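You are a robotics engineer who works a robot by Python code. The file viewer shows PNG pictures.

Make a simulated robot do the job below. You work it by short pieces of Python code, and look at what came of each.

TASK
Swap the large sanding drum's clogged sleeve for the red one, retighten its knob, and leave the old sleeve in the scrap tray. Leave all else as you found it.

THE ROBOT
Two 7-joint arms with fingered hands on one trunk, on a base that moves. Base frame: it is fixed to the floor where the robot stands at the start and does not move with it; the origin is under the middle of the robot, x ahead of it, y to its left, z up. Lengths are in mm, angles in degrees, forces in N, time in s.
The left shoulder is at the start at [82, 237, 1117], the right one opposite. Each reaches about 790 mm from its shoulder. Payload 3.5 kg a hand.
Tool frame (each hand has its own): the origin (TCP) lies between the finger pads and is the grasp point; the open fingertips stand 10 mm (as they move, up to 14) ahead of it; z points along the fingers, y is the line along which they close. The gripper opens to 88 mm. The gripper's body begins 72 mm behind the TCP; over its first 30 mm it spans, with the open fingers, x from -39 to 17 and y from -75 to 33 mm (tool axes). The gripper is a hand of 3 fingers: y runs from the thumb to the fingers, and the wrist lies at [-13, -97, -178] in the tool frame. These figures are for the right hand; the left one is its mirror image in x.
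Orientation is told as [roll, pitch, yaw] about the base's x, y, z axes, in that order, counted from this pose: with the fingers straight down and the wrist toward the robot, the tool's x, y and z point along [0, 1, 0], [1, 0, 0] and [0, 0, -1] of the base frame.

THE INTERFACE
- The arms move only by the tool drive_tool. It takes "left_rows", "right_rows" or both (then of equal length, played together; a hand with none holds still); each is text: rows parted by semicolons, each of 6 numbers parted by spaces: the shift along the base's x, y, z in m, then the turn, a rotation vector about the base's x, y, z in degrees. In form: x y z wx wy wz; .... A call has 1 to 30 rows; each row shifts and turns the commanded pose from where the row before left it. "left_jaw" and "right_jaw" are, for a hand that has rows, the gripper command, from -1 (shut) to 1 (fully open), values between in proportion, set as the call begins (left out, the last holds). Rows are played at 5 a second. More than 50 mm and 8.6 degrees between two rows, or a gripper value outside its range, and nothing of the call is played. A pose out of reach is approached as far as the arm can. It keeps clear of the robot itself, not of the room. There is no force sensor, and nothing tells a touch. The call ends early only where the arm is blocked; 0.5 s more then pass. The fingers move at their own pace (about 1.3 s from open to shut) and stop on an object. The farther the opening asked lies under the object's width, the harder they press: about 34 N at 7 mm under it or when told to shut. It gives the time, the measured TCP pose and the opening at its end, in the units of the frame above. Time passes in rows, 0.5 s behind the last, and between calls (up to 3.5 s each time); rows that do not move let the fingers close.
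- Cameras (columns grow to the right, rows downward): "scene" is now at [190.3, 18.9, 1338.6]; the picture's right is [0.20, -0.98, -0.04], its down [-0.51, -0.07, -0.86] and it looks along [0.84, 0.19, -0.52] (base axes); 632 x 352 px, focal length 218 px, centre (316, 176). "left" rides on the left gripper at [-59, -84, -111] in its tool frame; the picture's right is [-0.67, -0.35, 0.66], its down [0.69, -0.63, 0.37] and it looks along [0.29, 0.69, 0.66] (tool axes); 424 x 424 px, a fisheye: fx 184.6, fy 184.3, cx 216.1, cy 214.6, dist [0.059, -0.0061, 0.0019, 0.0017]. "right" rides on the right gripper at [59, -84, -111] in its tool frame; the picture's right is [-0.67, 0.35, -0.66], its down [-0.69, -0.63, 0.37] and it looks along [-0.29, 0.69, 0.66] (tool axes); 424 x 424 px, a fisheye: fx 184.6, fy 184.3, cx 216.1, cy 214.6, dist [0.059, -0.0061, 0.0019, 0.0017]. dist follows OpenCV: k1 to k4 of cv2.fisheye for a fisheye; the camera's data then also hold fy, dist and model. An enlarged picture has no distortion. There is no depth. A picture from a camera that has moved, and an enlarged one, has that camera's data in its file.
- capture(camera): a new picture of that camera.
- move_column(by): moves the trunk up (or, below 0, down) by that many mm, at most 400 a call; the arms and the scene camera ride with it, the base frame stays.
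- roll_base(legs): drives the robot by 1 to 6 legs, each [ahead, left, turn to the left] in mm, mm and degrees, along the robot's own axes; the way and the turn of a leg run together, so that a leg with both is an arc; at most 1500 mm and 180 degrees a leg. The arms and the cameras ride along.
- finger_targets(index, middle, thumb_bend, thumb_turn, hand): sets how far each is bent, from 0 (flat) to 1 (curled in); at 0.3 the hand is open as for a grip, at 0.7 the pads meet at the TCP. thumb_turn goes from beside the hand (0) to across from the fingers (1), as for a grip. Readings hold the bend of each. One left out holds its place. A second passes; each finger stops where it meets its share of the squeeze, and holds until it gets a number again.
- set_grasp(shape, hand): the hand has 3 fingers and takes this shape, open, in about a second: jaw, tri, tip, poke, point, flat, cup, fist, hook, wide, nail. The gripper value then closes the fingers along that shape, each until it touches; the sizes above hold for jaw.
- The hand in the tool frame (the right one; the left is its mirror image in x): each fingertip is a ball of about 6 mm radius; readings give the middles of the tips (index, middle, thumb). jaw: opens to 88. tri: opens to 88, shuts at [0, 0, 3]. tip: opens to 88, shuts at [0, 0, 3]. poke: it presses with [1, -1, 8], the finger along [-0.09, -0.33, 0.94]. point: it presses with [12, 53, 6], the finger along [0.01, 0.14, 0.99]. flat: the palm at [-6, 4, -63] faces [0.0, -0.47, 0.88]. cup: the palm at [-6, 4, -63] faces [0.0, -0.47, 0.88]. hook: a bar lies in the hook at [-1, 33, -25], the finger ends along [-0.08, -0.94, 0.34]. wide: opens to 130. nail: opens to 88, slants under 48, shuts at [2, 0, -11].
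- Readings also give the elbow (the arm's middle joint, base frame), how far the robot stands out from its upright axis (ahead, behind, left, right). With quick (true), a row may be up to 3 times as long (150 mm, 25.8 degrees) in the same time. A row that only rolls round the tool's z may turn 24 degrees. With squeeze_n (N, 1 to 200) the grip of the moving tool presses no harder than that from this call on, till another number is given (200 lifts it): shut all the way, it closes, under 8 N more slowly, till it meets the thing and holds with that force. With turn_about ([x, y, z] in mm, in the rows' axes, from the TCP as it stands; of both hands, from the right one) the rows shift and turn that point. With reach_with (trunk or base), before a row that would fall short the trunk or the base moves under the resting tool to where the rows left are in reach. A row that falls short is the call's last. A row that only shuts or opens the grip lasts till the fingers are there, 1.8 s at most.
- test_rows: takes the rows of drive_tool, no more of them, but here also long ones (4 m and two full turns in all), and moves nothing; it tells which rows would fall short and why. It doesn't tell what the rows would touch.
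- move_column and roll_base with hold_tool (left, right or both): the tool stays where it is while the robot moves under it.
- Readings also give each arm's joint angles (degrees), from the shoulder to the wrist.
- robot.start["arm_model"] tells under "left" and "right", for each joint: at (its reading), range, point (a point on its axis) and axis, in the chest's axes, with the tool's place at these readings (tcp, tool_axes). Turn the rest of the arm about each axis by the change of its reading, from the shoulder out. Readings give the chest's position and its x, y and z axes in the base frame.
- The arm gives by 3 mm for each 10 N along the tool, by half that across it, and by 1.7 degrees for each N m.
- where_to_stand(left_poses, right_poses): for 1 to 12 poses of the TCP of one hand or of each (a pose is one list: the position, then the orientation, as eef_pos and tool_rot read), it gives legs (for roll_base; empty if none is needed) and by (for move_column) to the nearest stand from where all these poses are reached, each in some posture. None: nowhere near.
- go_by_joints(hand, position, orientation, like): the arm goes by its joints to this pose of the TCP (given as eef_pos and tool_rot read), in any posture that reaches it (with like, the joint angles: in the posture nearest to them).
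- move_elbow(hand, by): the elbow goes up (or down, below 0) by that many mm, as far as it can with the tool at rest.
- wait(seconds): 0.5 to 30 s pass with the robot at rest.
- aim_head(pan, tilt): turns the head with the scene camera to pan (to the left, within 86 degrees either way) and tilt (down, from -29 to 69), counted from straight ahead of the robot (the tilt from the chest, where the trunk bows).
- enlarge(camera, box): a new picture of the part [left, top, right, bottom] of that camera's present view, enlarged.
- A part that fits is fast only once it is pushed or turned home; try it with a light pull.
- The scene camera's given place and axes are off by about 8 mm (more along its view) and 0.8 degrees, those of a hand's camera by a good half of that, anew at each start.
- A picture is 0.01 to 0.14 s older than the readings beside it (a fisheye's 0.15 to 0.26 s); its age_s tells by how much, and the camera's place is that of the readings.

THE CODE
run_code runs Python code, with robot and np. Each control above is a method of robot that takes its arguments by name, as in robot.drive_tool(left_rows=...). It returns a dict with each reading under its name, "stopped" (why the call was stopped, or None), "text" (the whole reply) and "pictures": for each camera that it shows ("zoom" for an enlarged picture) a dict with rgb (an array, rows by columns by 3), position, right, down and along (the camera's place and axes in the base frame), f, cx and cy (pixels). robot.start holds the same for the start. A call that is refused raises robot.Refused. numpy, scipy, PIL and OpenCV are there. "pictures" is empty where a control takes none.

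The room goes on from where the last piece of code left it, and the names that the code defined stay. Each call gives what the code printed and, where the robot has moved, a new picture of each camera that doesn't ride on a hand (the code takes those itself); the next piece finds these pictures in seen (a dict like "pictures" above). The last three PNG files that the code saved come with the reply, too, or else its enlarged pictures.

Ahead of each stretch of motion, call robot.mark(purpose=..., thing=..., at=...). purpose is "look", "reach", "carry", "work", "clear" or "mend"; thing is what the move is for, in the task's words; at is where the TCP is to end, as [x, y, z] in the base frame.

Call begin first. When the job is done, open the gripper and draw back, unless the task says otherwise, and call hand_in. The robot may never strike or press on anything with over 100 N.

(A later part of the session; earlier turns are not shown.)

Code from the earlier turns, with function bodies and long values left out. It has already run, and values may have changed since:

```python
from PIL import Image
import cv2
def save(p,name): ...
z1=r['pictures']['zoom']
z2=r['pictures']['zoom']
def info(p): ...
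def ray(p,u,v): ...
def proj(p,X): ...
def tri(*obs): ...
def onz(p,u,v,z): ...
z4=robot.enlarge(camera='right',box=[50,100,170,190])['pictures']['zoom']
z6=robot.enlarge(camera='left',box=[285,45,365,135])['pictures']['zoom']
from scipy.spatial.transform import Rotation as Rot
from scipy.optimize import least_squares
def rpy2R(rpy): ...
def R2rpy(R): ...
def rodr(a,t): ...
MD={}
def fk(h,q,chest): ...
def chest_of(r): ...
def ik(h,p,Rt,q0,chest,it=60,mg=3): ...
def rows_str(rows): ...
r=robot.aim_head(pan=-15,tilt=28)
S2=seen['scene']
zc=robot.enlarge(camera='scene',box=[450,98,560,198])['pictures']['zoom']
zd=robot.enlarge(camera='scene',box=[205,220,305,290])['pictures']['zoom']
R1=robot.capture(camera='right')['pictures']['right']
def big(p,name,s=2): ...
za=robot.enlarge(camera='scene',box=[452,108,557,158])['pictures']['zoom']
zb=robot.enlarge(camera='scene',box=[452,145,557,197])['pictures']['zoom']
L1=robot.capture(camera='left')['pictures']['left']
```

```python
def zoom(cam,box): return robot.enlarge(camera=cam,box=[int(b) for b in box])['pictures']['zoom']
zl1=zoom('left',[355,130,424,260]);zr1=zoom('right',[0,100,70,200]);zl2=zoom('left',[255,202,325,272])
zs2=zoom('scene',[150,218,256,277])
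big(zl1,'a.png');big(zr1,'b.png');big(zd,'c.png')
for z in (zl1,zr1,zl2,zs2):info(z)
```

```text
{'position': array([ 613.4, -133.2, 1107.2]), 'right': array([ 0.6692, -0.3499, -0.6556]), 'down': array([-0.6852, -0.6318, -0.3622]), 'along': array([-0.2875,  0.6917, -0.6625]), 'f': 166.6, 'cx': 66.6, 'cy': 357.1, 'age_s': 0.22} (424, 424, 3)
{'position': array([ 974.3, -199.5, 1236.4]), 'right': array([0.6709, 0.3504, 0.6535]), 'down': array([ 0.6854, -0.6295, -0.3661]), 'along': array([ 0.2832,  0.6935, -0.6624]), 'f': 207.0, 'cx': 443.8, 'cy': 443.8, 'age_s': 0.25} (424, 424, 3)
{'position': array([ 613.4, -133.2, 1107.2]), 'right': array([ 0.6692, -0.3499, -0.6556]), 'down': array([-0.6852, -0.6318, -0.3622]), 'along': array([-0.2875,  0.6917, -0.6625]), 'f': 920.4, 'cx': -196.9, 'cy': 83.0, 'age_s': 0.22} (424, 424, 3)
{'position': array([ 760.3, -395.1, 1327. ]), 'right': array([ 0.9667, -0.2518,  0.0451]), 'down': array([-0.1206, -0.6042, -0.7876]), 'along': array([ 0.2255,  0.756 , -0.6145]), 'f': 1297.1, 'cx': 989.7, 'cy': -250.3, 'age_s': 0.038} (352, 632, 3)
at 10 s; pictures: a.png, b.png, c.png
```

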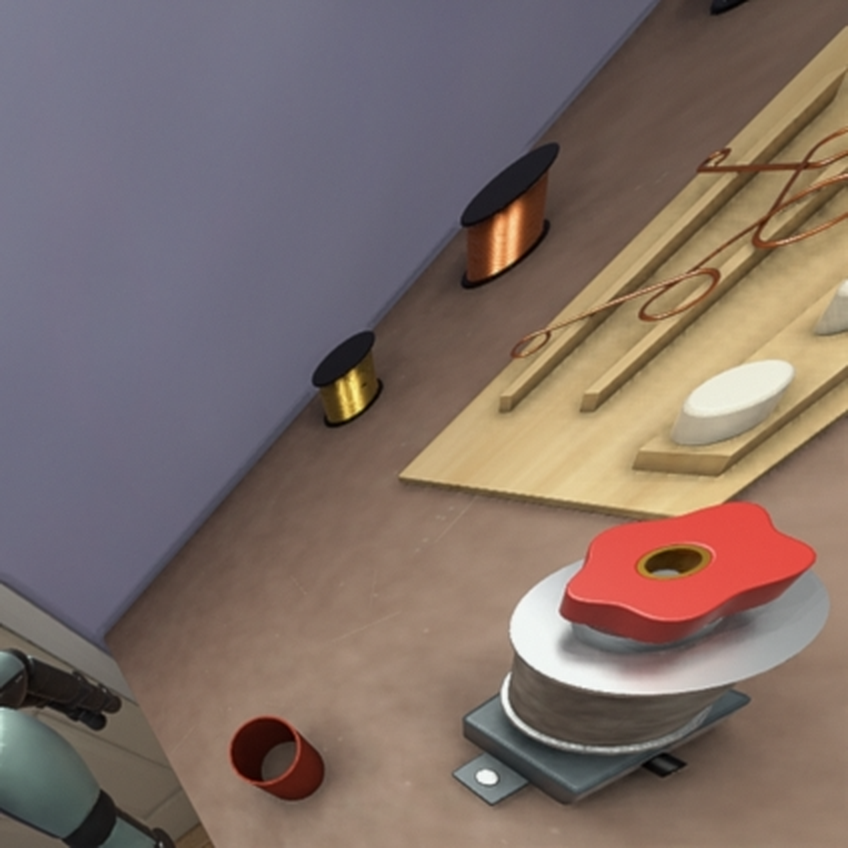

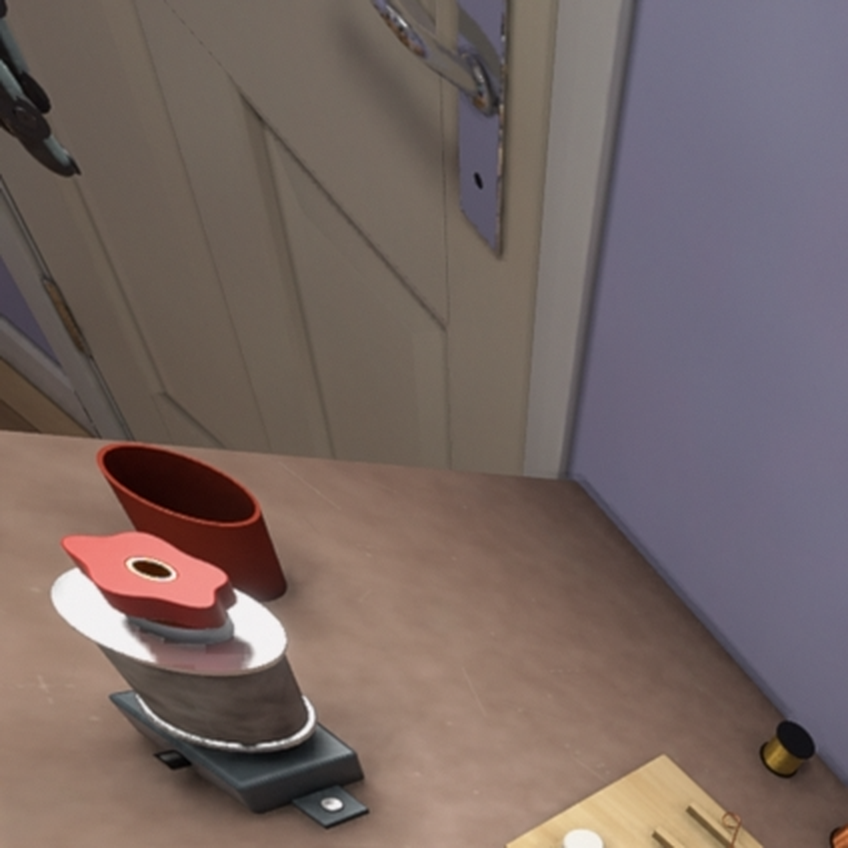

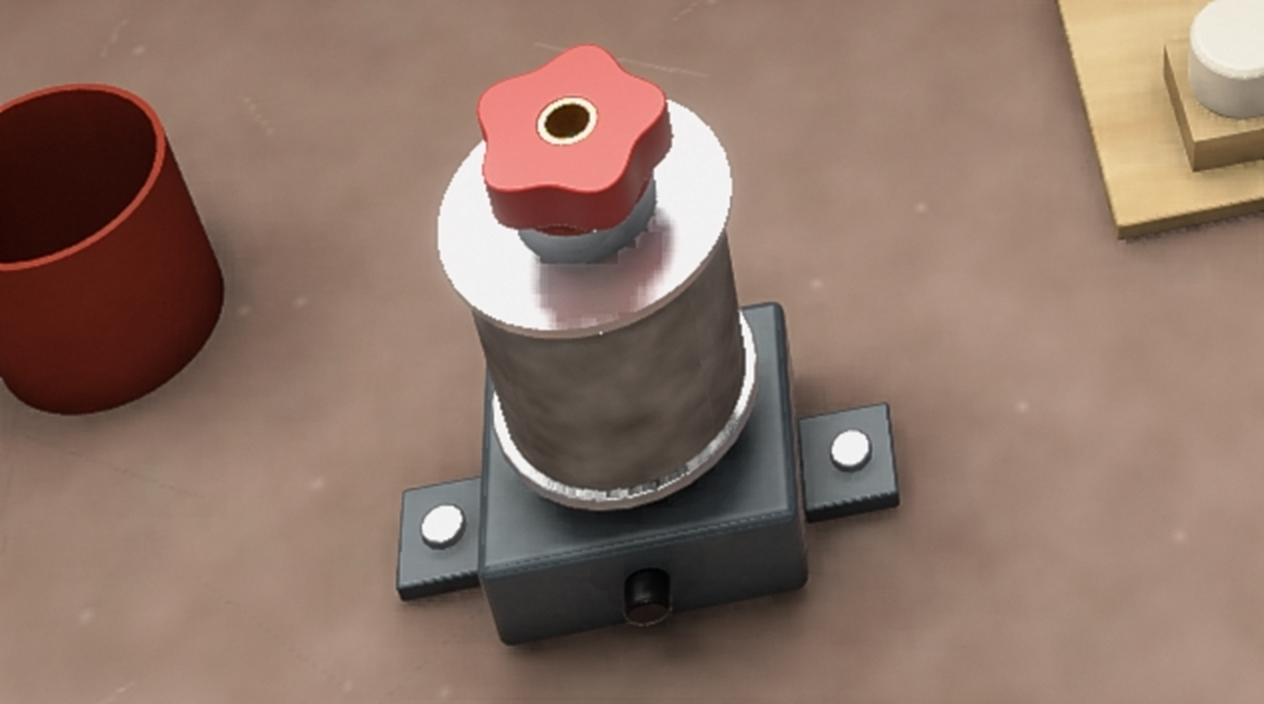

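```python
OBS=[] # (camera, picture, point name, u, v, sigma px)
def add(cam,p,s=1,sig=0.8,**pts):
    for n,(u,v) in pts.items(): OBS.append((cam,p,n,u/s,v/s,sig))
add('scene',z1,K=(327,40),B1=(303.5,222.5),Pf=(41,66),Pn=(233,79))
add('scene',z2,K=(439,287),Pf=(117,313),Pn=(333,329),sig=1.2)
add('right',z4,K=(364,206),B1=(291,299),Pf=(244,110))
add('left',z6,K=(51,233),B1=(110,360))
add('scene',zd,2,K=(567.5,121),B1=(442,524),B2=(850,449),Pn=(1119,228))
add('left',zl1,2,K=(675,562),B1=(486,777),Pf=(399,477))
add('right',zr1,2,K=(151,569),B2=(332,804),Pf=(665,756))
CE={c:np.zeros(6) for c in ('scene','left','right')}
def cor(cam,p,e=None,extra=None):
    e=CE[cam] if e is None else e
    if extra is not None: e=e+extra
    M=np.array([p['right'],p['down'],p['along']]).T
    U,_,Vt=np.linalg.svd(M);M=U@Vt
    M2=M@Rot.from_rotvec(np.radians(e[3:])).as_matrix()
    q=dict(p);q['position']=p['position']+M@e[:3];q['right'],q['down'],q['along']=M2.T
    return q
PT={}
def bundle(verbose=True):
    names=sorted({o[2] for o in OBS});cams=list(CE)
    keys=sorted({(o[0],tuple(np.round(o[1]['position'],1))) for o in OBS})
    for n in names:
        if n not in PT: PT[n]=tri(*[(o[1],o[3],o[4]) for o in OBS if o[2]==n])[0]
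    x0=np.r_[np.concatenate([CE[c] for c in cams]),np.concatenate([PT[n] for n in names]),np.zeros(6*len(keys))]
    pri={'scene':[4,4,7,.5,.5,.5],'left':[3,3,4,.3,.3,.3],'right':[3,3,4,.3,.3,.3]}
    o2=18+3*len(names)
    def f(x,det=False):
        res=[];cache={}
        for cam,p,n,u,v,s in OBS:
            i=cams.index(cam);j=names.index(n);k=keys.index((cam,tuple(np.round(p['position'],1))))
            if id(p) not in cache: cache[id(p)]=cor(cam,p,x[6*i:6*i+6],x[o2+6*k:o2+6*k+6])
            res+=list((proj(cache[id(p)],x[18+3*j:21+3*j])-[u,v])/s)
        for i,c in enumerate(cams): res+=list(x[6*i:6*i+6]/pri[c])
        res+=list(x[o2:]/np.tile([.4,.4,.4,.08,.08,.08],len(keys)))
        return np.array(res)
    s=least_squares(f,x0);cov=np.linalg.inv(s.jac.T@s.jac);sd=np.sqrt(np.diag(cov))
    for i,c in enumerate(cams):
        CE[c]=s.x[6*i:6*i+6]
        if verbose:print(c,CE[c].round(2),sd[6*i:6*i+6].round(2))
    for j,n in enumerate(names):
        PT[n]=s.x[18+3*j:21+3*j]
        if verbose:print(n,PT[n].round(1),sd[18+3*j:21+3*j].round(1))
    rr=s.fun[:2*len(OBS)].reshape(-1,2)
    print('cost',round(s.cost,1),'n',len(OBS),'worst',[(OBS[i][0],OBS[i][2],rr[i].round(1)) for i in np.argsort(-np.linalg.norm(rr,axis=1))[:3]])
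bundle()
```

```text
scene [-0.02  5.26  9.99  0.3   0.2   0.29] [2.36 2.36 2.67 0.22 0.21 0.16]
left [ 2.36 -0.03 -5.82  0.19 -0.12  0.15] [1.89 1.56 1.84 0.19 0.22 0.22]
right [ 0.48 -4.45 -1.7  -0.08  0.28 -0.32] [2.06 2.08 2.35 0.21 0.2  0.21]
B1 [672.9 -97.6 830.9] [0.9 1.2 3. ]
B2 [ 764.7 -100.8  831.2] [1.  1.4 3.5]
K [719.2 -99.9 965. ] [0.9 1.1 2.6]
Pf [838.8 124.7 828.2] [1.6 1.1 3.7]
Pn [840.  -54.  829.5] [1.1 1.1 3.4]
cost 15.4 n 22 worst [('scene', 'Pf', array([-0.1, -2. ])), ('scene', 'Pn', array([0.3, 1.6])), ('right', 'K', array([ 0.1, -1.5]))]
at 10 s; pictures: none, as the robot has not moved
```

```python
def onzf(p,u,v,z):
    o,d=ray(p,u,v);return o+d*(z-o[2])/d[2]
def fitcirc(sets,x0,fix={}):
    # sets: (cam,pic,scale,[(u,v)..]); x0=[cx,cy,z,r]
    free=[i for i in range(4) if i not in fix];x0=np.array(x0,float)
    for i in fix:x0[i]=fix[i]
    S=[(cor(c,p),s,pts) for c,p,s,pts in sets]
    def f(y):
        x=x0.copy();x[free]=y
        return [np.linalg.norm(onzf(p,u/s,v/s,x[2])[:2]-x[:2])-x[3] for p,s,pts in S for u,v in pts]
    s=least_squares(f,x0[free]);x0[free]=s.x
    return x0.round(2),round(float(np.sqrt(np.mean(s.fun**2))),2)
def overlay(cam,p,circs=(),pts=(),name='a.png',s=2,polys=()):
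    q=cor(cam,p);im=cv2.resize(p['rgb'],None,fx=s,fy=s,interpolation=cv2.INTER_CUBIC)
    for c in circs:
        for t in np.radians(np.arange(0,360,6)):
            u=proj(q,[c[0]+c[3]*np.cos(t),c[1]+c[3]*np.sin(t),c[2]])*s
            if np.all(np.abs(u)<1e4):cv2.circle(im,(int(u[0]),int(u[1])),1,(0,255,0),-1)
    for X in pts:
        u=proj(q,X)*s
        if np.all(np.abs(u)<1e4):cv2.drawMarker(im,(int(u[0]),int(u[1])),(0,255,255),cv2.MARKER_CROSS,10,1)
    Image.fromarray(im).save(name)
print('washer',fitcirc([('scene',zd,2,[(438,225),(450,180),(470,150),(690,105),(720,140),(732,185),(720,235),(670,295),(600,326),(545,331),(480,309),(448,270)]),
 ('left',zl1,2,[(510,632),(525,595),(560,570),(829,606),(800,650),(720,684),(640,692),(560,682),(520,658)]),
 ('right',zr1,2,[(52,596),(60,576),(287,640),(270,611),(265,666),(200,673),(120,655),(70,622)])],[719,-100,935,29]))
print('flange top',fitcirc([('scene',zd,2,[(492,410),(505,450),(550,488),(610,499),(680,480),(735,425),(757,362),(748,320)])],[719,-100,870,29],fix={0:719,1:-99.7}))
q=cor('scene',zd)
lob=[(590,45),(665,100),(607,190),(493,188),(478,100)]
for u,v in lob:
    d=onzf(q,u/2,v/2,965)-PT['K'];print(np.hypot(*d[:2]).round(1),np.degrees(np.arctan2(d[1],d[0])).round(1))
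for u,v in [(548,186),(485,143),(537,68),(625,68),(634,140)]:
    d=onzf(q,u/2,v/2,965)-PT['K'];print(' valley',np.hypot(*d[:2]).round(1),np.degrees(np.arctan2(d[1],d[0])).round(1))
big(zs2,'a.png');big(zl2,'b.png')
```

```text
washer (array([719.14, -99.38, 938.14,  28.75]), 0.51)
flange top (array([719.  , -99.7 , 875.95,  28.06]), 0.37)
18.6 76.5
18.1 2.6
19.2 -70.6
19.2 -138.1
19.3 152.5
 valley 15.3 -106.4
 valley 15.9 -173.2
 valley 15.6 112.5
 valley 15.2 44.3
 valley 14.0 -32.6
at 10 s; pictures: a.png, b.png
```

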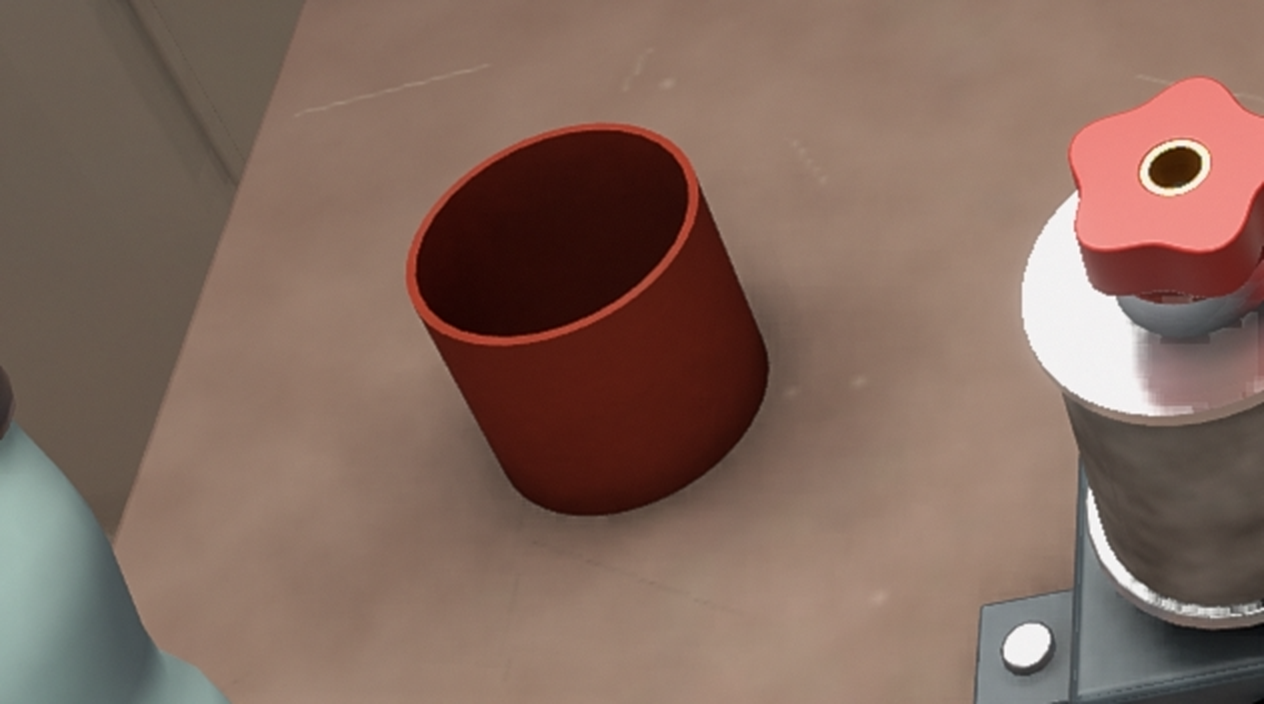

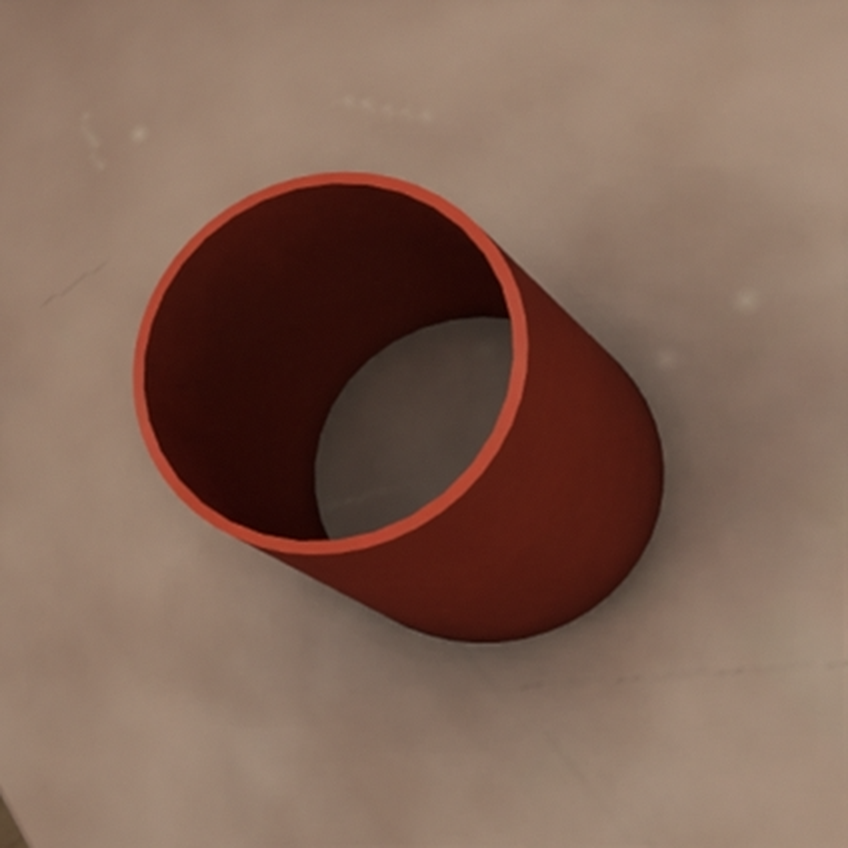

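```python
add('scene',zs2,2,T1=(667,84),T2=(792,391),T3=(858,381),K=(1175,167),B1=(1027,647))
add('left',zl2,2,T1=(139,134),T2=(668,358),T3=(746,299))
bundle()
RT=fitcirc([('scene',zs2,2,[(407,272),(430,210),(490,158),(600,124),(665,140),(698,190),(680,250),(610,312),(500,345),(440,332)]),
 ('left',zl2,2,[(134,372),(160,275),(240,200),(345,172),(440,195),(505,262),(528,345),(500,450),(420,527),(315,554),(220,530),(155,460)])],[593,-19,880,27])
print('red top',RT)
print('red inner',fitcirc([('left',zl2,2,[(145,372),(345,184),(514,345),(315,541)])],RT[0],fix={2:RT[0][2]}))
print('red bottom',fitcirc([('scene',zs2,2,[(520,492),(590,515),(680,493),(745,435),(768,372)]),
 ('left',zl2,2,[(420,632),(490,642),(570,620),(640,555),(664,470),(645,398)])],[593,-19,820,27]))
overlay('scene',zd,circs=[[719.1,-99.6,938,28.75],[719.1,-99.6,876,28],[719.1,-99.6,965,19],[719.1,-99.6,951,19],[719.1,-99.6,938,14]],name='a.png')
overlay('right',zr1,circs=[[719.1,-99.6,938,28.75],[719.1,-99.6,876,28],[719.1,-99.6,965,19],[719.1,-99.6,951,19],[719.1,-99.6,938,14]],name='b.png')
```

```text
scene [0.1  5.47 9.97 0.31 0.19 0.25] [2.27 2.3  2.59 0.21 0.2  0.15]
left [ 2.25  0.03 -5.93  0.22 -0.12  0.19] [1.82 1.55 1.8  0.18 0.21 0.2 ]
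right [ 0.61 -4.37 -2.04 -0.11  0.29 -0.33] [2.05 2.06 2.28 0.21 0.2  0.21]
B1 [673.  -97.8 830.6] [0.9 1.1 3. ]
B2 [ 764.8 -101.   831.1] [1.  1.4 3.5]
K [ 719.1 -100.1  965. ] [0.8 1.1 2.6]
Pf [839.  124.6 827.8] [1.5 1.1 3.5]
Pn [840.1 -54.2 829.4] [1.1 1.1 3.3]
T1 [589.   64.6 826.8] [1.2 3.4 5.4]
T2 [623.3 -24.9 824.3] [0.9 1.4 3.8]
T3 [636.3 -25.1 823.8] [0.9 1.4 3.7]
cost 16.1 n 30 worst [('scene', 'Pf', array([-0.1, -2.1])), ('scene', 'Pn', array([0.3, 1.6])), ('right', 'K', array([ 0.1, -1.5]))]
red top (array([592.26, -20.32, 882.48,  25.76]), 0.41)
red inner (array([592.64, -20.13, 882.48,  23.98]), 0.01)
red bottom (array([592.34, -20.11, 822.93,  25.35]), 0.39)
at 10 s; pictures: a.png, b.png
```

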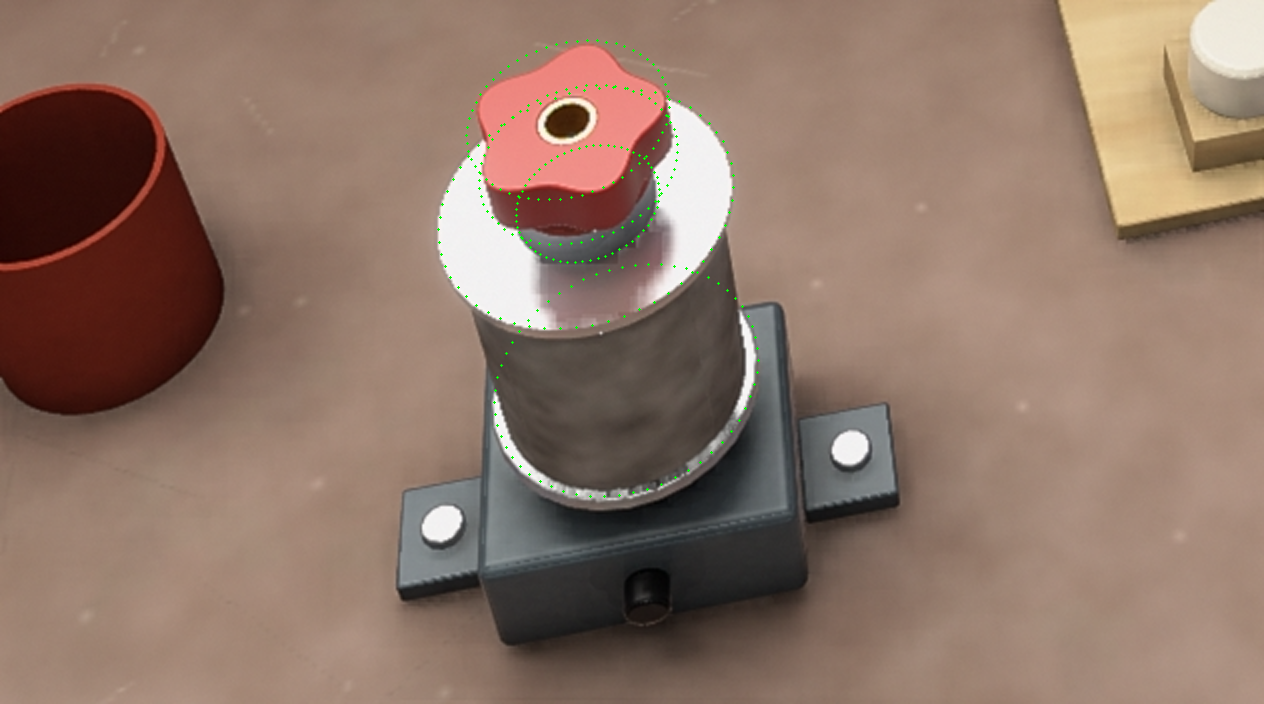

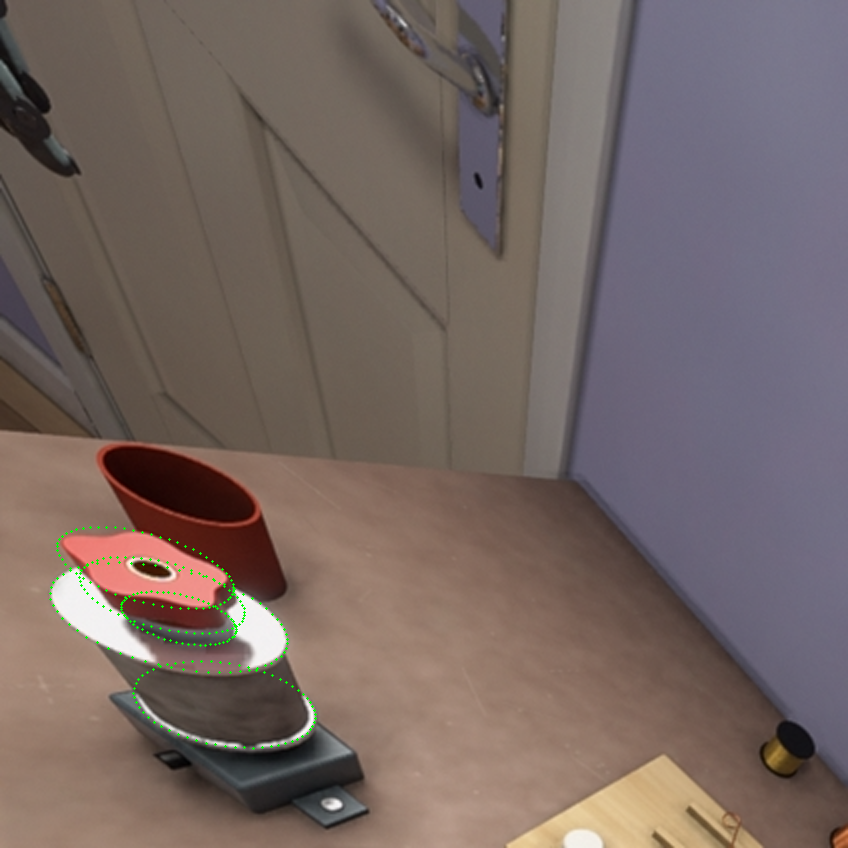

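```python
st=r
def pose(h,r=None):
    r=st if r is None else r
    return np.array(r[h+'_eef_pos'],float),rpy2R(r[h+'_tool_rot'])
CH=chest_of(st)
AX=np.array([719.1,-99.9])
def scan(h,q0,p,yaw0,chest,step=10):
    out={yaw0:q0}
    for s in (1,-1):
        q=q0
        for k in range(1,37):
            q2,ok=ik(h,p,rpy2R([0,0,yaw0+s*step*k]),q,chest)
            if not ok or np.abs(q2-q).max()>30:break
            q=q2;out[yaw0+s*step*k]=q
    return out
rng=np.random.default_rng(0)
pk=np.array([*AX,961.])
for h,y0 in (('left',40),('right',140)):
    seenq=[]
    for t in range(40):
        q0=np.array(st[h+'_joint angles']) if t==0 else rng.uniform(MD[h]['rng'][:,0],MD[h]['rng'][:,1])
        q,ok=ik(h,pk,rpy2R([0,0,y0]),q0,CH,it=120)
        if not ok or any(np.abs(q-s).max()<40 for s in seenq):continue
        seenq.append(q);o=scan(h,q,pk,y0,CH)
        el=np.array([fk(h,v,CH)[2][3] for v in o.values()])
        print(h,t,q.round(0),'range',min(o),max(o),'elbow',fk(h,q,CH)[2][3].round(0),'min z',el[:,2].min().round(0))
for h in ('left','right'):
    p,R=pose(h)
    for sgn in (1,-1):
        d=(np.array([*AX,p[2]])-p)/1000
        rows=[[*d,0,0,0],[0,0,(961-p[2])/1000,0,0,0]]+[[0,0,0,0,0,15*sgn]]*20
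        print(h,sgn,robot.test_rows(**{h+'_rows':rows_str(rows)})['text'].split('\n')[0])
```

```text
left 6 [  83.   49.  -59.  114. -135.   79. -169.] range 40 400 elbow [ 362. -225. 1097.] min z 949.0
left 8 [ 147.   36. -141.  113. -121.    2.  -95.] range -140 400 elbow [ 496. -283. 1353.] min z 1228.0
left 10 [ 148.   35. -143.  113.  161.    1.  -16.] range -60 40 elbow [ 503. -285. 1356.] min z 1102.0
left 12 [ 121.   53. -106.  114. -111.   38. -143.] range 30 380 elbow [ 391. -241. 1259.] min z 1136.0
left 14 [  52.   -8.   -4.  112.   88. -159.   55.] range -60 90 elbow [ 576. -302.  901.] min z 896.0
left 19 [ 148.   35. -142.  113.   34.   -1.  111.] range -320 160 elbow [ 499. -284. 1354.] min z 1233.0
left 20 [ 52. -10.  -2. 112. 125. 161.  92.] range 0 90 elbow [ 584. -305.  901.] min z 896.0
left 23 [ 72.  40. -45. 113.  91. -95.  56.] range -60 160 elbow [ 380. -230. 1034.] min z 1027.0
left 28 [  64.   31.  -33.  113. -161.  110.  165.] range -320 40 elbow [ 410. -239.  985.] min z 985.0
left 31 [ 148.   35. -143.  113.  -18.   -1.  164.] range -320 40 elbow [ 503. -285. 1356.] min z 1209.0
left 37 [ 141.   43. -132.  113.   85.  -13.   60.] range 40 160 elbow [ 458. -268. 1332.] min z 1318.0
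right 0 [  83.   43.  -59.  111. -138.   82. -168.] range -220 150 elbow [1078. -214. 1090.] min z 954.0
right 3 [ 148.   31. -141.  110. -151.    1.  -60.] range -220 330 elbow [ 940. -284. 1354.] min z 1203.0
right 4 [ 56.   5. -17. 110. 160. 138. 130.] range 100 180 elbow [ 942. -271.  918.] min z 917.0
right 5 [ 53. -20.   1. 109. 115. 158.  87.] range 90 180 elbow [ 833. -324.  910.] min z 902.0
right 6 [ 132.   44. -119.  111.   88.  -25.   61.] range 20 240 elbow [1018. -247. 1302.] min z 1112.0
right 10 [  68.   29.  -37.  110. -161.  108.  169.] range 140 500 elbow [1037. -229.  993.] min z 993.0
right 13 [ 149.   29. -143.  110.  -69.   -2. -140.] range 140 150 elbow [ 932. -288. 1357.] min z 1307.0
right 14 [  53.  -19.    0.  109.   74. -158.   46.] range 90 240 elbow [ 838. -321.  909.] min z 902.0
right 26 [  70.   32.  -41.  110.   89. -103.   58.] range 20 240 elbow [1049. -224. 1012.] min z 1007.0
left 1 left hand would fall short: row 1, 2, 3, 4, 5, 6, 7, 8, 9, 10, 11, 12, 13, 14, 15, 16, 17, 18, 19, 20, 21, 22 (row 1: the arm would meet the robot's body; short by 160.0 mm and 0.0 degrees; another posture of the arm reaches the last pose; with reach_with the robot looks for a place from which the rows are in reach)
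left -1 left hand would fall short: row 1, 2, 3, 4, 5, 6, 7, 8, 9, 10, 11, 12, 13, 14, 15, 16, 17, 18, 19, 20, 21, 22 (row 1: the arm would meet the robot's body; short by 160.0 mm and 0.0 degrees; another posture of the arm reaches the last pose; with reach_with the robot looks for a place from which the rows are in reach)
right 1 right hand would fall short: row 7, 8, 9, 10, 11, 12, 13, 14, 15, 16, 17, 18, 19, 20, 21, 22 (row 7: joint 7 at its end (1 is at the shoulder); short by 0.0 mm and 10.0 degrees; the last pose is in reach with the trunk moved by -50.0 mm; with reach_with the robot looks for a place from which the rows are in reach)
right -1 right hand would fall short: row 6, 7, 8, 9, 10, 11, 12, 13, 14, 15, 16, 17 (row 6: the arm would meet the other arm; short by 0.0 mm and 16.0 degrees; another posture of the arm reaches the last pose; with reach_with the robot looks for a place from which the rows are in reach)
at 10 s; pictures: scene
```

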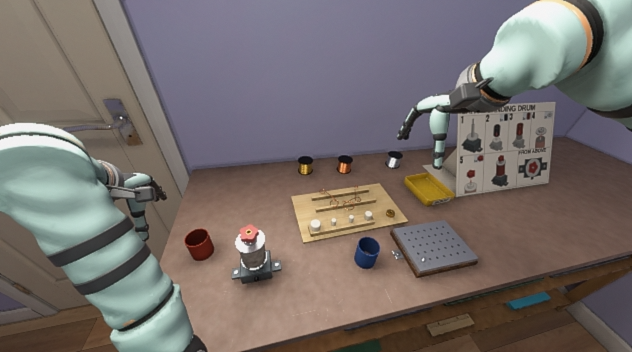

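```python
qL=np.array(st['left_joint angles'])
q23,ok=ik('left',pk,rpy2R([0,0,40]),[72,40,-45,113,91,-95,56],CH)
o=scan('left',q23,pk,40,CH,step=10)
for y in sorted(o):
    P=fk('left',o[y],CH)[2];print(y,o[y].round(0),P[3].round(0),P[5].round(0))
qt,ok=ik('left',np.array([*AX,1025.]),rpy2R([0,0,2]),o[0],CH);print(qt.round(1),ok)
for t in np.linspace(0,1,11):
    x,R,P,A=fk('left',qL+(qt-qL)*t,CH);print(round(t,1),x.round(0),R2rpy(R).round(0),P[3].round(0))
```

```text
-60 [  85.   26.  -48.   68.  159. -135.  -35.] [ 474. -197. 1072.] [ 682.  -10. 1139.]
-50 [  82.   27.  -45.   73.  152. -127.  -31.] [ 459. -201. 1061.] [ 666.  -18. 1139.]
-40 [  80.   29.  -43.   78.  145. -120.  -25.] [ 445. -205. 1052.] [ 653.  -28. 1139.]
-30 [  77.   31.  -42.   83.  138. -113.  -19.] [ 430. -211. 1043.] [ 641.  -40. 1139.]
-20 [  75.   33.  -40.   88.  131. -107.  -12.] [ 417. -216. 1037.] [ 632.  -55. 1139.]
-10 [  73.   35.  -40.   93.  124. -101.   -4.] [ 406. -221. 1032.] [ 626.  -71. 1139.]
0 [ 72.  37. -40.  98. 116. -97.   6.] [ 396. -226. 1029.] [ 622.  -87. 1139.]
10 [ 71.  38. -40. 103. 109. -93.  17.] [ 388. -229. 1028.] [ 621. -104. 1139.]
20 [ 71.  39. -41. 107. 102. -92.  29.] [ 382. -231. 1029.] [ 624. -121. 1139.]
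30 [ 71.  40. -43. 110.  96. -93.  42.] [ 380. -231. 1031.] [ 629. -137. 1139.]
40 [ 72.  40. -45. 113.  91. -95.  56.] [ 380. -230. 1036.] [ 637. -152. 1139.]
50 [ 74.  41. -48. 115.  87. -99.  71.] [ 383. -226. 1044.] [ 647. -166. 1139.]
60 [  77.   40.  -51.  117.   85. -104.   86.] [ 388. -221. 1054.] [ 660. -177. 1139.]
70 [  80.   40.  -55.  117.   86. -111.  101.] [ 397. -215. 1066.] [ 674. -187. 1139.]
80 [  83.   39.  -59.  117.   88. -117.  116.] [ 409. -208. 1080.] [ 690. -193. 1139.]
90 [  88.   37.  -63.  115.   93. -124.  132.] [ 422. -203. 1097.] [ 706. -197. 1139.]
100 [  92.   36.  -67.  113.  100. -129.  147.] [ 437. -198. 1117.] [ 723. -197. 1139.]
110 [  98.   34.  -73.  110.  107. -133.  160.] [ 453. -195. 1140.] [ 740. -195. 1139.]
120 [ 107.   33.  -82.  106.  113. -127.  169.] [ 472. -197. 1182.] [ 757. -190. 1139.]
130 [ 125.   30. -102.  102.  119. -106.  169.] [ 514. -220. 1261.] [ 772. -182. 1139.]
140 [ 135.   24. -114.   97.  128.  -95.  169.] [ 555. -243. 1295.] [ 785. -172. 1139.]
150 [ 142.   17. -123.   92.  140.  -89.  168.] [ 592. -265. 1311.] [ 797. -159. 1139.]
160 [ 144.   12. -129.   87.  151.  -89.  169.] [ 618. -277. 1312.] [ 806. -145. 1139.]
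[ 79.9  39.2 -39.1  97.5 123.3 -99.6  12.6] True
0.0 [552. -52. 998.] [ 0.  0. 90.] [ 611. -287.  934.]
0.1 [ 584.  -30. 1036.] [ 3. -8. 78.] [ 591. -271.  941.]
0.2 [ 620.  -20. 1066.] [  8. -13.  65.] [ 570. -256.  951.]
0.3 [ 655.  -20. 1085.] [ 13. -15.  52.] [ 548. -243.  963.]
0.4 [ 686.  -26. 1093.] [ 17. -14.  40.] [ 527. -232.  975.]
0.5 [ 711.  -38. 1091.] [ 19. -12.  29.] [ 505. -223.  990.]
0.6 [ 728.  -52. 1081.] [19. -8. 20.] [ 483. -216. 1005.]
0.7 [ 736.  -66. 1067.] [16. -5. 13.] [ 461. -212. 1021.]
0.8 [ 737.  -80. 1051.] [12. -2.  7.] [ 440. -210. 1038.]
0.9 [ 730.  -91. 1036.] [ 6. -0.  4.] [ 418. -211. 1056.]
1.0 [ 719. -100. 1025.] [-0.  0.  2.] [ 397. -214. 1073.]
at 10 s; pictures: none, as the robot has not moved
```

```python
for seed,y0 in (([83,49,-59,114,-135,79,-169],40),([64,31,-33,113,-161,110,165],40)):
    q,ok=ik('left',pk,rpy2R([0,0,y0]),seed,CH)
    o=scan('left',q,pk,y0,CH,step=10)
    for y in sorted(o)[::2]:
        P=fk('left',o[y],CH)[2];print(y,o[y].round(0),P[3].round(0),P[5].round(0))
    print()
```

```text
30 [ 105.   55.  -87.  111. -108.   50. -169.] [ 364. -232. 1196.] [ 629. -138. 1139.]
50 [  84.   48.  -61.  116. -143.   85. -157.] [ 368. -222. 1102.] [ 647. -166. 1139.]
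70 [  89.   45.  -66.  117. -155.   99. -139.] [ 389. -212. 1116.] [ 674. -187. 1139.]
90 [  96.   41.  -72.  115. -161.  112. -122.] [ 419. -202. 1142.] [ 706. -197. 1139.]
110 [ 103.   36.  -79.  110. -161.  124. -109.] [ 454. -197. 1167.] [ 740. -195. 1139.]
130 [ 107.   30.  -81.  102. -160.  136. -100.] [ 487. -195. 1177.] [ 772. -182. 1139.]
150 [ 109.   26.  -83.   93. -159.  146.  -93.] [ 515. -196. 1181.] [ 797. -159. 1139.]
170 [ 110.   22.  -85.   82. -157.  155.  -86.] [ 536. -198. 1180.] [ 812. -129. 1139.]
190 [ 111.   19.  -87.   72. -151.  161.  -78.] [ 552. -200. 1179.] [ 817.  -95. 1139.]
210 [ 111.   17.  -89.   63. -140.  161.  -64.] [ 561. -201. 1178.] [ 810.  -62. 1139.]
230 [ 109.   17.  -87.   56. -133.  161.  -49.] [ 558. -199. 1168.] [ 791.  -34. 1139.]
250 [ 104.   19.  -78.   54. -132.  161.  -29.] [ 541. -195. 1145.] [ 764.  -13. 1139.]
270 [  95.   20.  -61.   57. -137.  159.   -6.] [ 518. -192. 1108.] [ 732.   -3. 1139.]
290 [  85.   20.  -43.   64. -144.  156.   19.] [ 500. -198. 1063.] [ 698.   -4. 1139.]
310 [  76.   18.  -28.   73. -153.  152.   42.] [ 492. -211. 1018.] [ 667.  -17. 1139.]
330 [  68.   15.  -18.   83. -161.  148.   64.] [ 491. -228.  981.] [ 641.  -40. 1139.]
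350 [  63.   15.  -16.   93. -161.  137.   90.] [ 481. -241.  959.] [ 626.  -71. 1139.]
370 [  60.   18.  -18.  102. -161.  126.  117.] [ 461. -248.  949.] [ 621. -104. 1139.]
390 [  61.   26.  -27.  110. -161.  115.  148.] [ 429. -246.  964.] [ 629. -137. 1139.]

-320 [ 112.   54.  -96.  114. -115.   47. -148.] [ 376. -235. 1226.] [ 637. -153. 1139.]
-300 [ 114.   51.  -96.  117. -132.   62. -123.] [ 393. -230. 1233.] [ 660. -178. 1139.]
-280 [ 118.   46.  -98.  117. -138.   77. -105.] [ 424. -223. 1244.] [ 690. -193. 1139.]
-260 [ 121.   39.  -99.  113. -137.   91.  -93.] [ 460. -219. 1252.] [ 724. -198. 1139.]
-240 [ 123.   33. -100.  106. -133.  103.  -84.] [ 495. -217. 1254.] [ 757. -190. 1139.]
-220 [ 123.   27. -100.   98. -129.  114.  -76.] [ 524. -216. 1250.] [ 785. -172. 1139.]
-200 [ 123.   23. -101.   87. -124.  123.  -70.] [ 547. -215. 1241.] [ 806. -145. 1139.]
-180 [ 122.   19. -102.   77. -120.  132.  -64.] [ 563. -214. 1229.] [ 816. -113. 1139.]
-160 [ 120.   17. -102.   67. -116.  140.  -57.] [ 571. -212. 1215.] [ 815.  -79. 1139.]
-140 [ 117.   16. -100.   59. -113.  146.  -47.] [ 571. -207. 1199.] [ 801.  -47. 1139.]
-120 [ 112.   18.  -94.   55. -111.  148.  -32.] [ 557. -201. 1180.] [ 779.  -22. 1139.]
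-100 [ 106.   21.  -83.   55. -110.  144.   -8.] [ 531. -194. 1157.] [ 748.   -7. 1139.]
-80 [  98.   25.  -69.   60. -109.  137.   19.] [ 499. -191. 1127.] [ 715.   -2. 1139.]
-60 [  89.   28.  -56.   68. -110.  127.   47.] [ 467. -195. 1093.] [ 682.  -10. 1139.]
-40 [  81.   31.  -46.   78. -114.  117.   74.] [ 441. -205. 1058.] [ 653.  -28. 1139.]
-20 [  74.   31.  -38.   88. -121.  110.   99.] [ 423. -217. 1027.] [ 632.  -55. 1139.]
0 [  68.   31.  -33.   98. -132.  106.  122.] [ 413. -230. 1003.] [ 622.  -87. 1139.]
20 [  65.   31.  -31.  106. -145.  106.  145.] [ 409. -238.  988.] [ 624. -121. 1139.]
40 [  64.   31.  -33.  113. -161.  110.  165.] [ 411. -240.  984.] [ 637. -152. 1139.]
at 10 s; pictures: none, as the robot has not moved
```

```python
def brief(r,h):
    print(h,'t',r['time'],'pos',r[h+'_eef_pos'],'rot',r[h+'_tool_rot'],'w',r[h+'_width'],'stopped',r['stopped'])
    print('  tips',r[h+'_fingertips'],'q',r[h+'_joint angles'],'elbow',r[h+'_elbow'],'chest',r['chest position'])
robot.mark(purpose='reach',thing='knob',at=[719,-100,964])
st=robot.go_by_joints(hand='left',position=[719.1,-99.9,1020],orientation=[0,0,2],like=[float(v) for v in qt.round(1)])
print(st['text'])
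L2=robot.capture(camera='left')['pictures']['left'];big(L2,'a.png')
u=proj(cor('left',L2),PT['K']);print(u)
zl3=zoom('left',[u[0]-45,u[1]-45,u[0]+45,u[1]+45]);big(zl3,'b.png')
zs3=zoom('scene',[195,180,315,290]);big(zs3,'c.png')
```

```text
time: 12.0
left_eef_pos: [718.8, -100.8, 1018.9]
left_tool_rot: [0.0, 0.0, 2.3]
left_width: 87.7
left_shape: jaw
left_bend: [0.3, 0.3, 0.3, 0.97]
left_fingertips: [[-5.0, 49.3, 2.6], [8.5, 50.3, 2.8], [0.4, -49.6, 0.9]]
left_joint angles: [79.6, 40.1, -39.6, 99.1, 122.6, -98.2, 12.8]
left_elbow: [389.4, -216.8, 1072.9]
right_eef_pos: [1033.4, -114.0, 1126.3]
right_tool_rot: [0.1, 0.1, 90.1]
right_width: 87.8
right_shape: jaw
right_bend: [0.3, 0.3, 0.3, 0.97]
right_fingertips: [[5.4, 49.3, 2.0], [-8.8, 49.4, 3.5], [0.2, -50.5, 1.3]]
right_joint angles: [81.7, 95.6, -37.7, 120.4, -122.7, 101.7, -162.1]
right_elbow: [1243.2, -398.1, 1203.1]
trunk travel left (down, up): [-195.0, 259.0]
robot x, y, heading: [732.7, -579.2, 90.1]
stands out: [541.0, 251.0, 412.0, 579.0]
chest position: [733.4, -552.0, 1116.4]
chest axes: [[-0.0016, 0.9835, -0.1809], [-1.0, -0.0014, 0.0008], [0.0006, 0.1809, 0.9835]]
head pan, tilt: [-14.9, 27.9]
[251.30409994 261.04110911]
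at 12 s; pictures: scene, a.png, b.png, c.png
```

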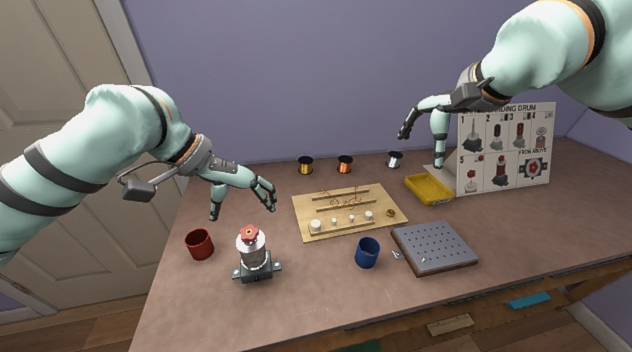

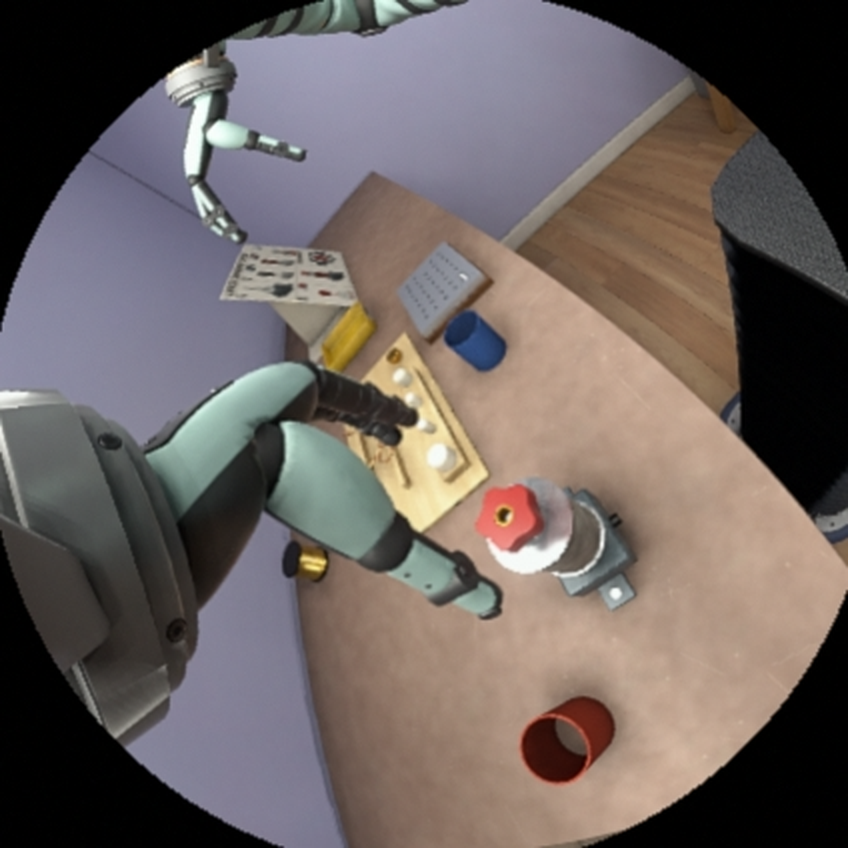

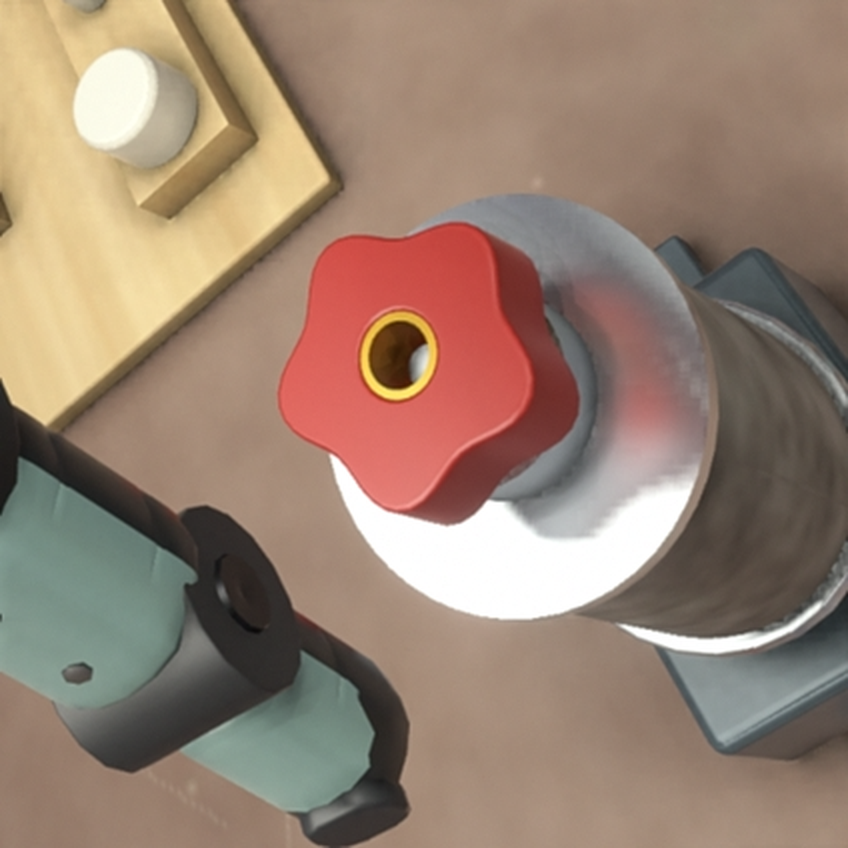

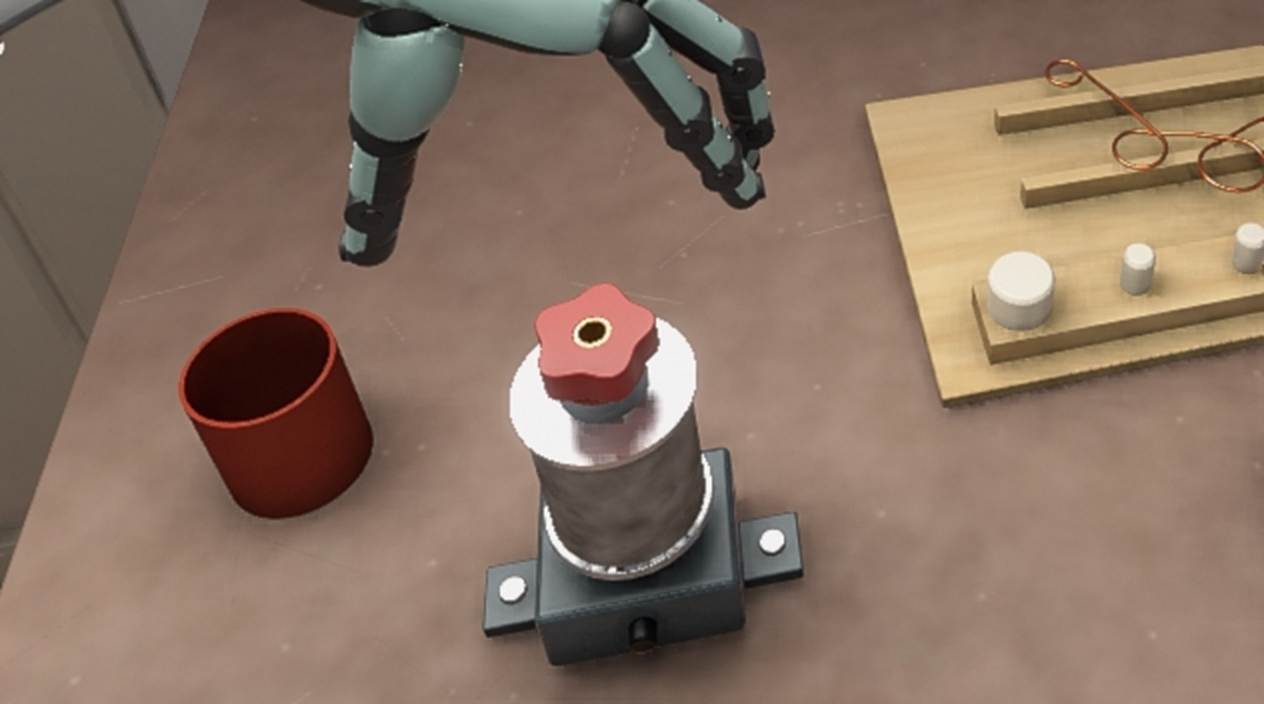

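```python
add('left',zl3,2,K=(399,356),Pn=(337,183))
add('left',L2,2,sig=0.4,B1=(615.5,594))
add('scene',zs3,2,K=(592,332),B1=(512,589),B2=(772,541),Pn=(943,401),Pf=(866,104))
bundle()
def tips_w(h,r=None):
    r=st if r is None else r
    p,R=pose(h,r);return np.array([p+R@np.array(t) for t in r[h+'_fingertips']])
def ball(cam,p,Xs,name,s=2,rad=6,circs=()):
    q=cor(cam,p);im=cv2.resize(p['rgb'],None,fx=s,fy=s,interpolation=cv2.INTER_CUBIC)
    for X in Xs:
        d=X-q['position'];d/=np.linalg.norm(d);a=np.cross(d,[0.1,0.2,1]);a/=np.linalg.norm(a);b=np.cross(d,a)
        for t in np.radians(np.arange(0,360,15)):
            u=proj(q,X+rad*(a*np.cos(t)+b*np.sin(t)))*s
            if np.all(np.abs(u)<1e4):cv2.circle(im,(int(u[0]),int(u[1])),1,(255,255,0),-1)
    for c in circs:
        for t in np.radians(np.arange(0,360,6)):
            u=proj(q,[c[0]+c[3]*np.cos(t),c[1]+c[3]*np.sin(t),c[2]])*s
            if np.all(np.abs(u)<1e4):cv2.circle(im,(int(u[0]),int(u[1])),1,(0,255,0),-1)
    Image.fromarray(im).save(name)
K=PT['K']
ball('scene',zs3,tips_w('left'),'a.png')
ball('left',zl3,tips_w('left'),'b.png',circs=[[*K[:2],K[2]-27,28.6],[*K[:2],K[2],19],[*K[:2],K[2]-14,19],[*K[:2],K[2]-27,14],[*K[:2],K[2],4.5]])
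zl4=zoom('left',[150,160,260,320]);ball('left',zl4,tips_w('left'),'c.png')
q=cor('left',zl3)
for u,v in [(335,238),(485,230),(531,392),(398,510),(279,398)]:
    d=onzf(q,u/2,v/2,K[2])-K;print(np.hypot(*d[:2]).round(1),np.degrees(np.arctan2(d[1],d[0])).round(1))
```

```text
scene [1.730e+00 4.820e+00 1.049e+01 1.000e-02 1.600e-01 2.800e-01] [1.72 2.06 1.99 0.17 0.16 0.12]
left [ 3.49  1.42 -7.46  0.12 -0.33  0.18] [1.59 1.1  1.63 0.14 0.16 0.14]
right [ 1.34 -2.43 -2.25 -0.13  0.29 -0.42] [1.95 1.67 2.09 0.19 0.19 0.2 ]
B1 [673.3 -99.3 827.6] [0.6 0.6 2.5]
B2 [ 765.4 -102.1  827.3] [0.7 1.1 3.1]
K [ 720.  -101.4  963.1] [0.6 0.6 2.3]
Pf [839.7 124.2 825. ] [1.  1.  2.9]
Pn [840.8 -55.6 825.5] [0.8 0.8 2.8]
T1 [587.2  69.  817.6] [0.9 2.9 4.4]
T2 [622.8 -24.8 819.1] [0.6 1.1 3.1]
T3 [636.  -25.  818.7] [0.6 1.1 3. ]
cost 23.5 n 38 worst [('scene', 'Pf', array([-0.7, -2.7])), ('scene', 'Pn', array([0.5, 2.1])), ('right', 'K', array([ 0.4, -1.6]))]
19.4 -1.5
19.6 -71.6
18.8 -138.0
18.4 148.6
18.6 71.1
at 12 s; pictures: a.png, b.png, c.png
```

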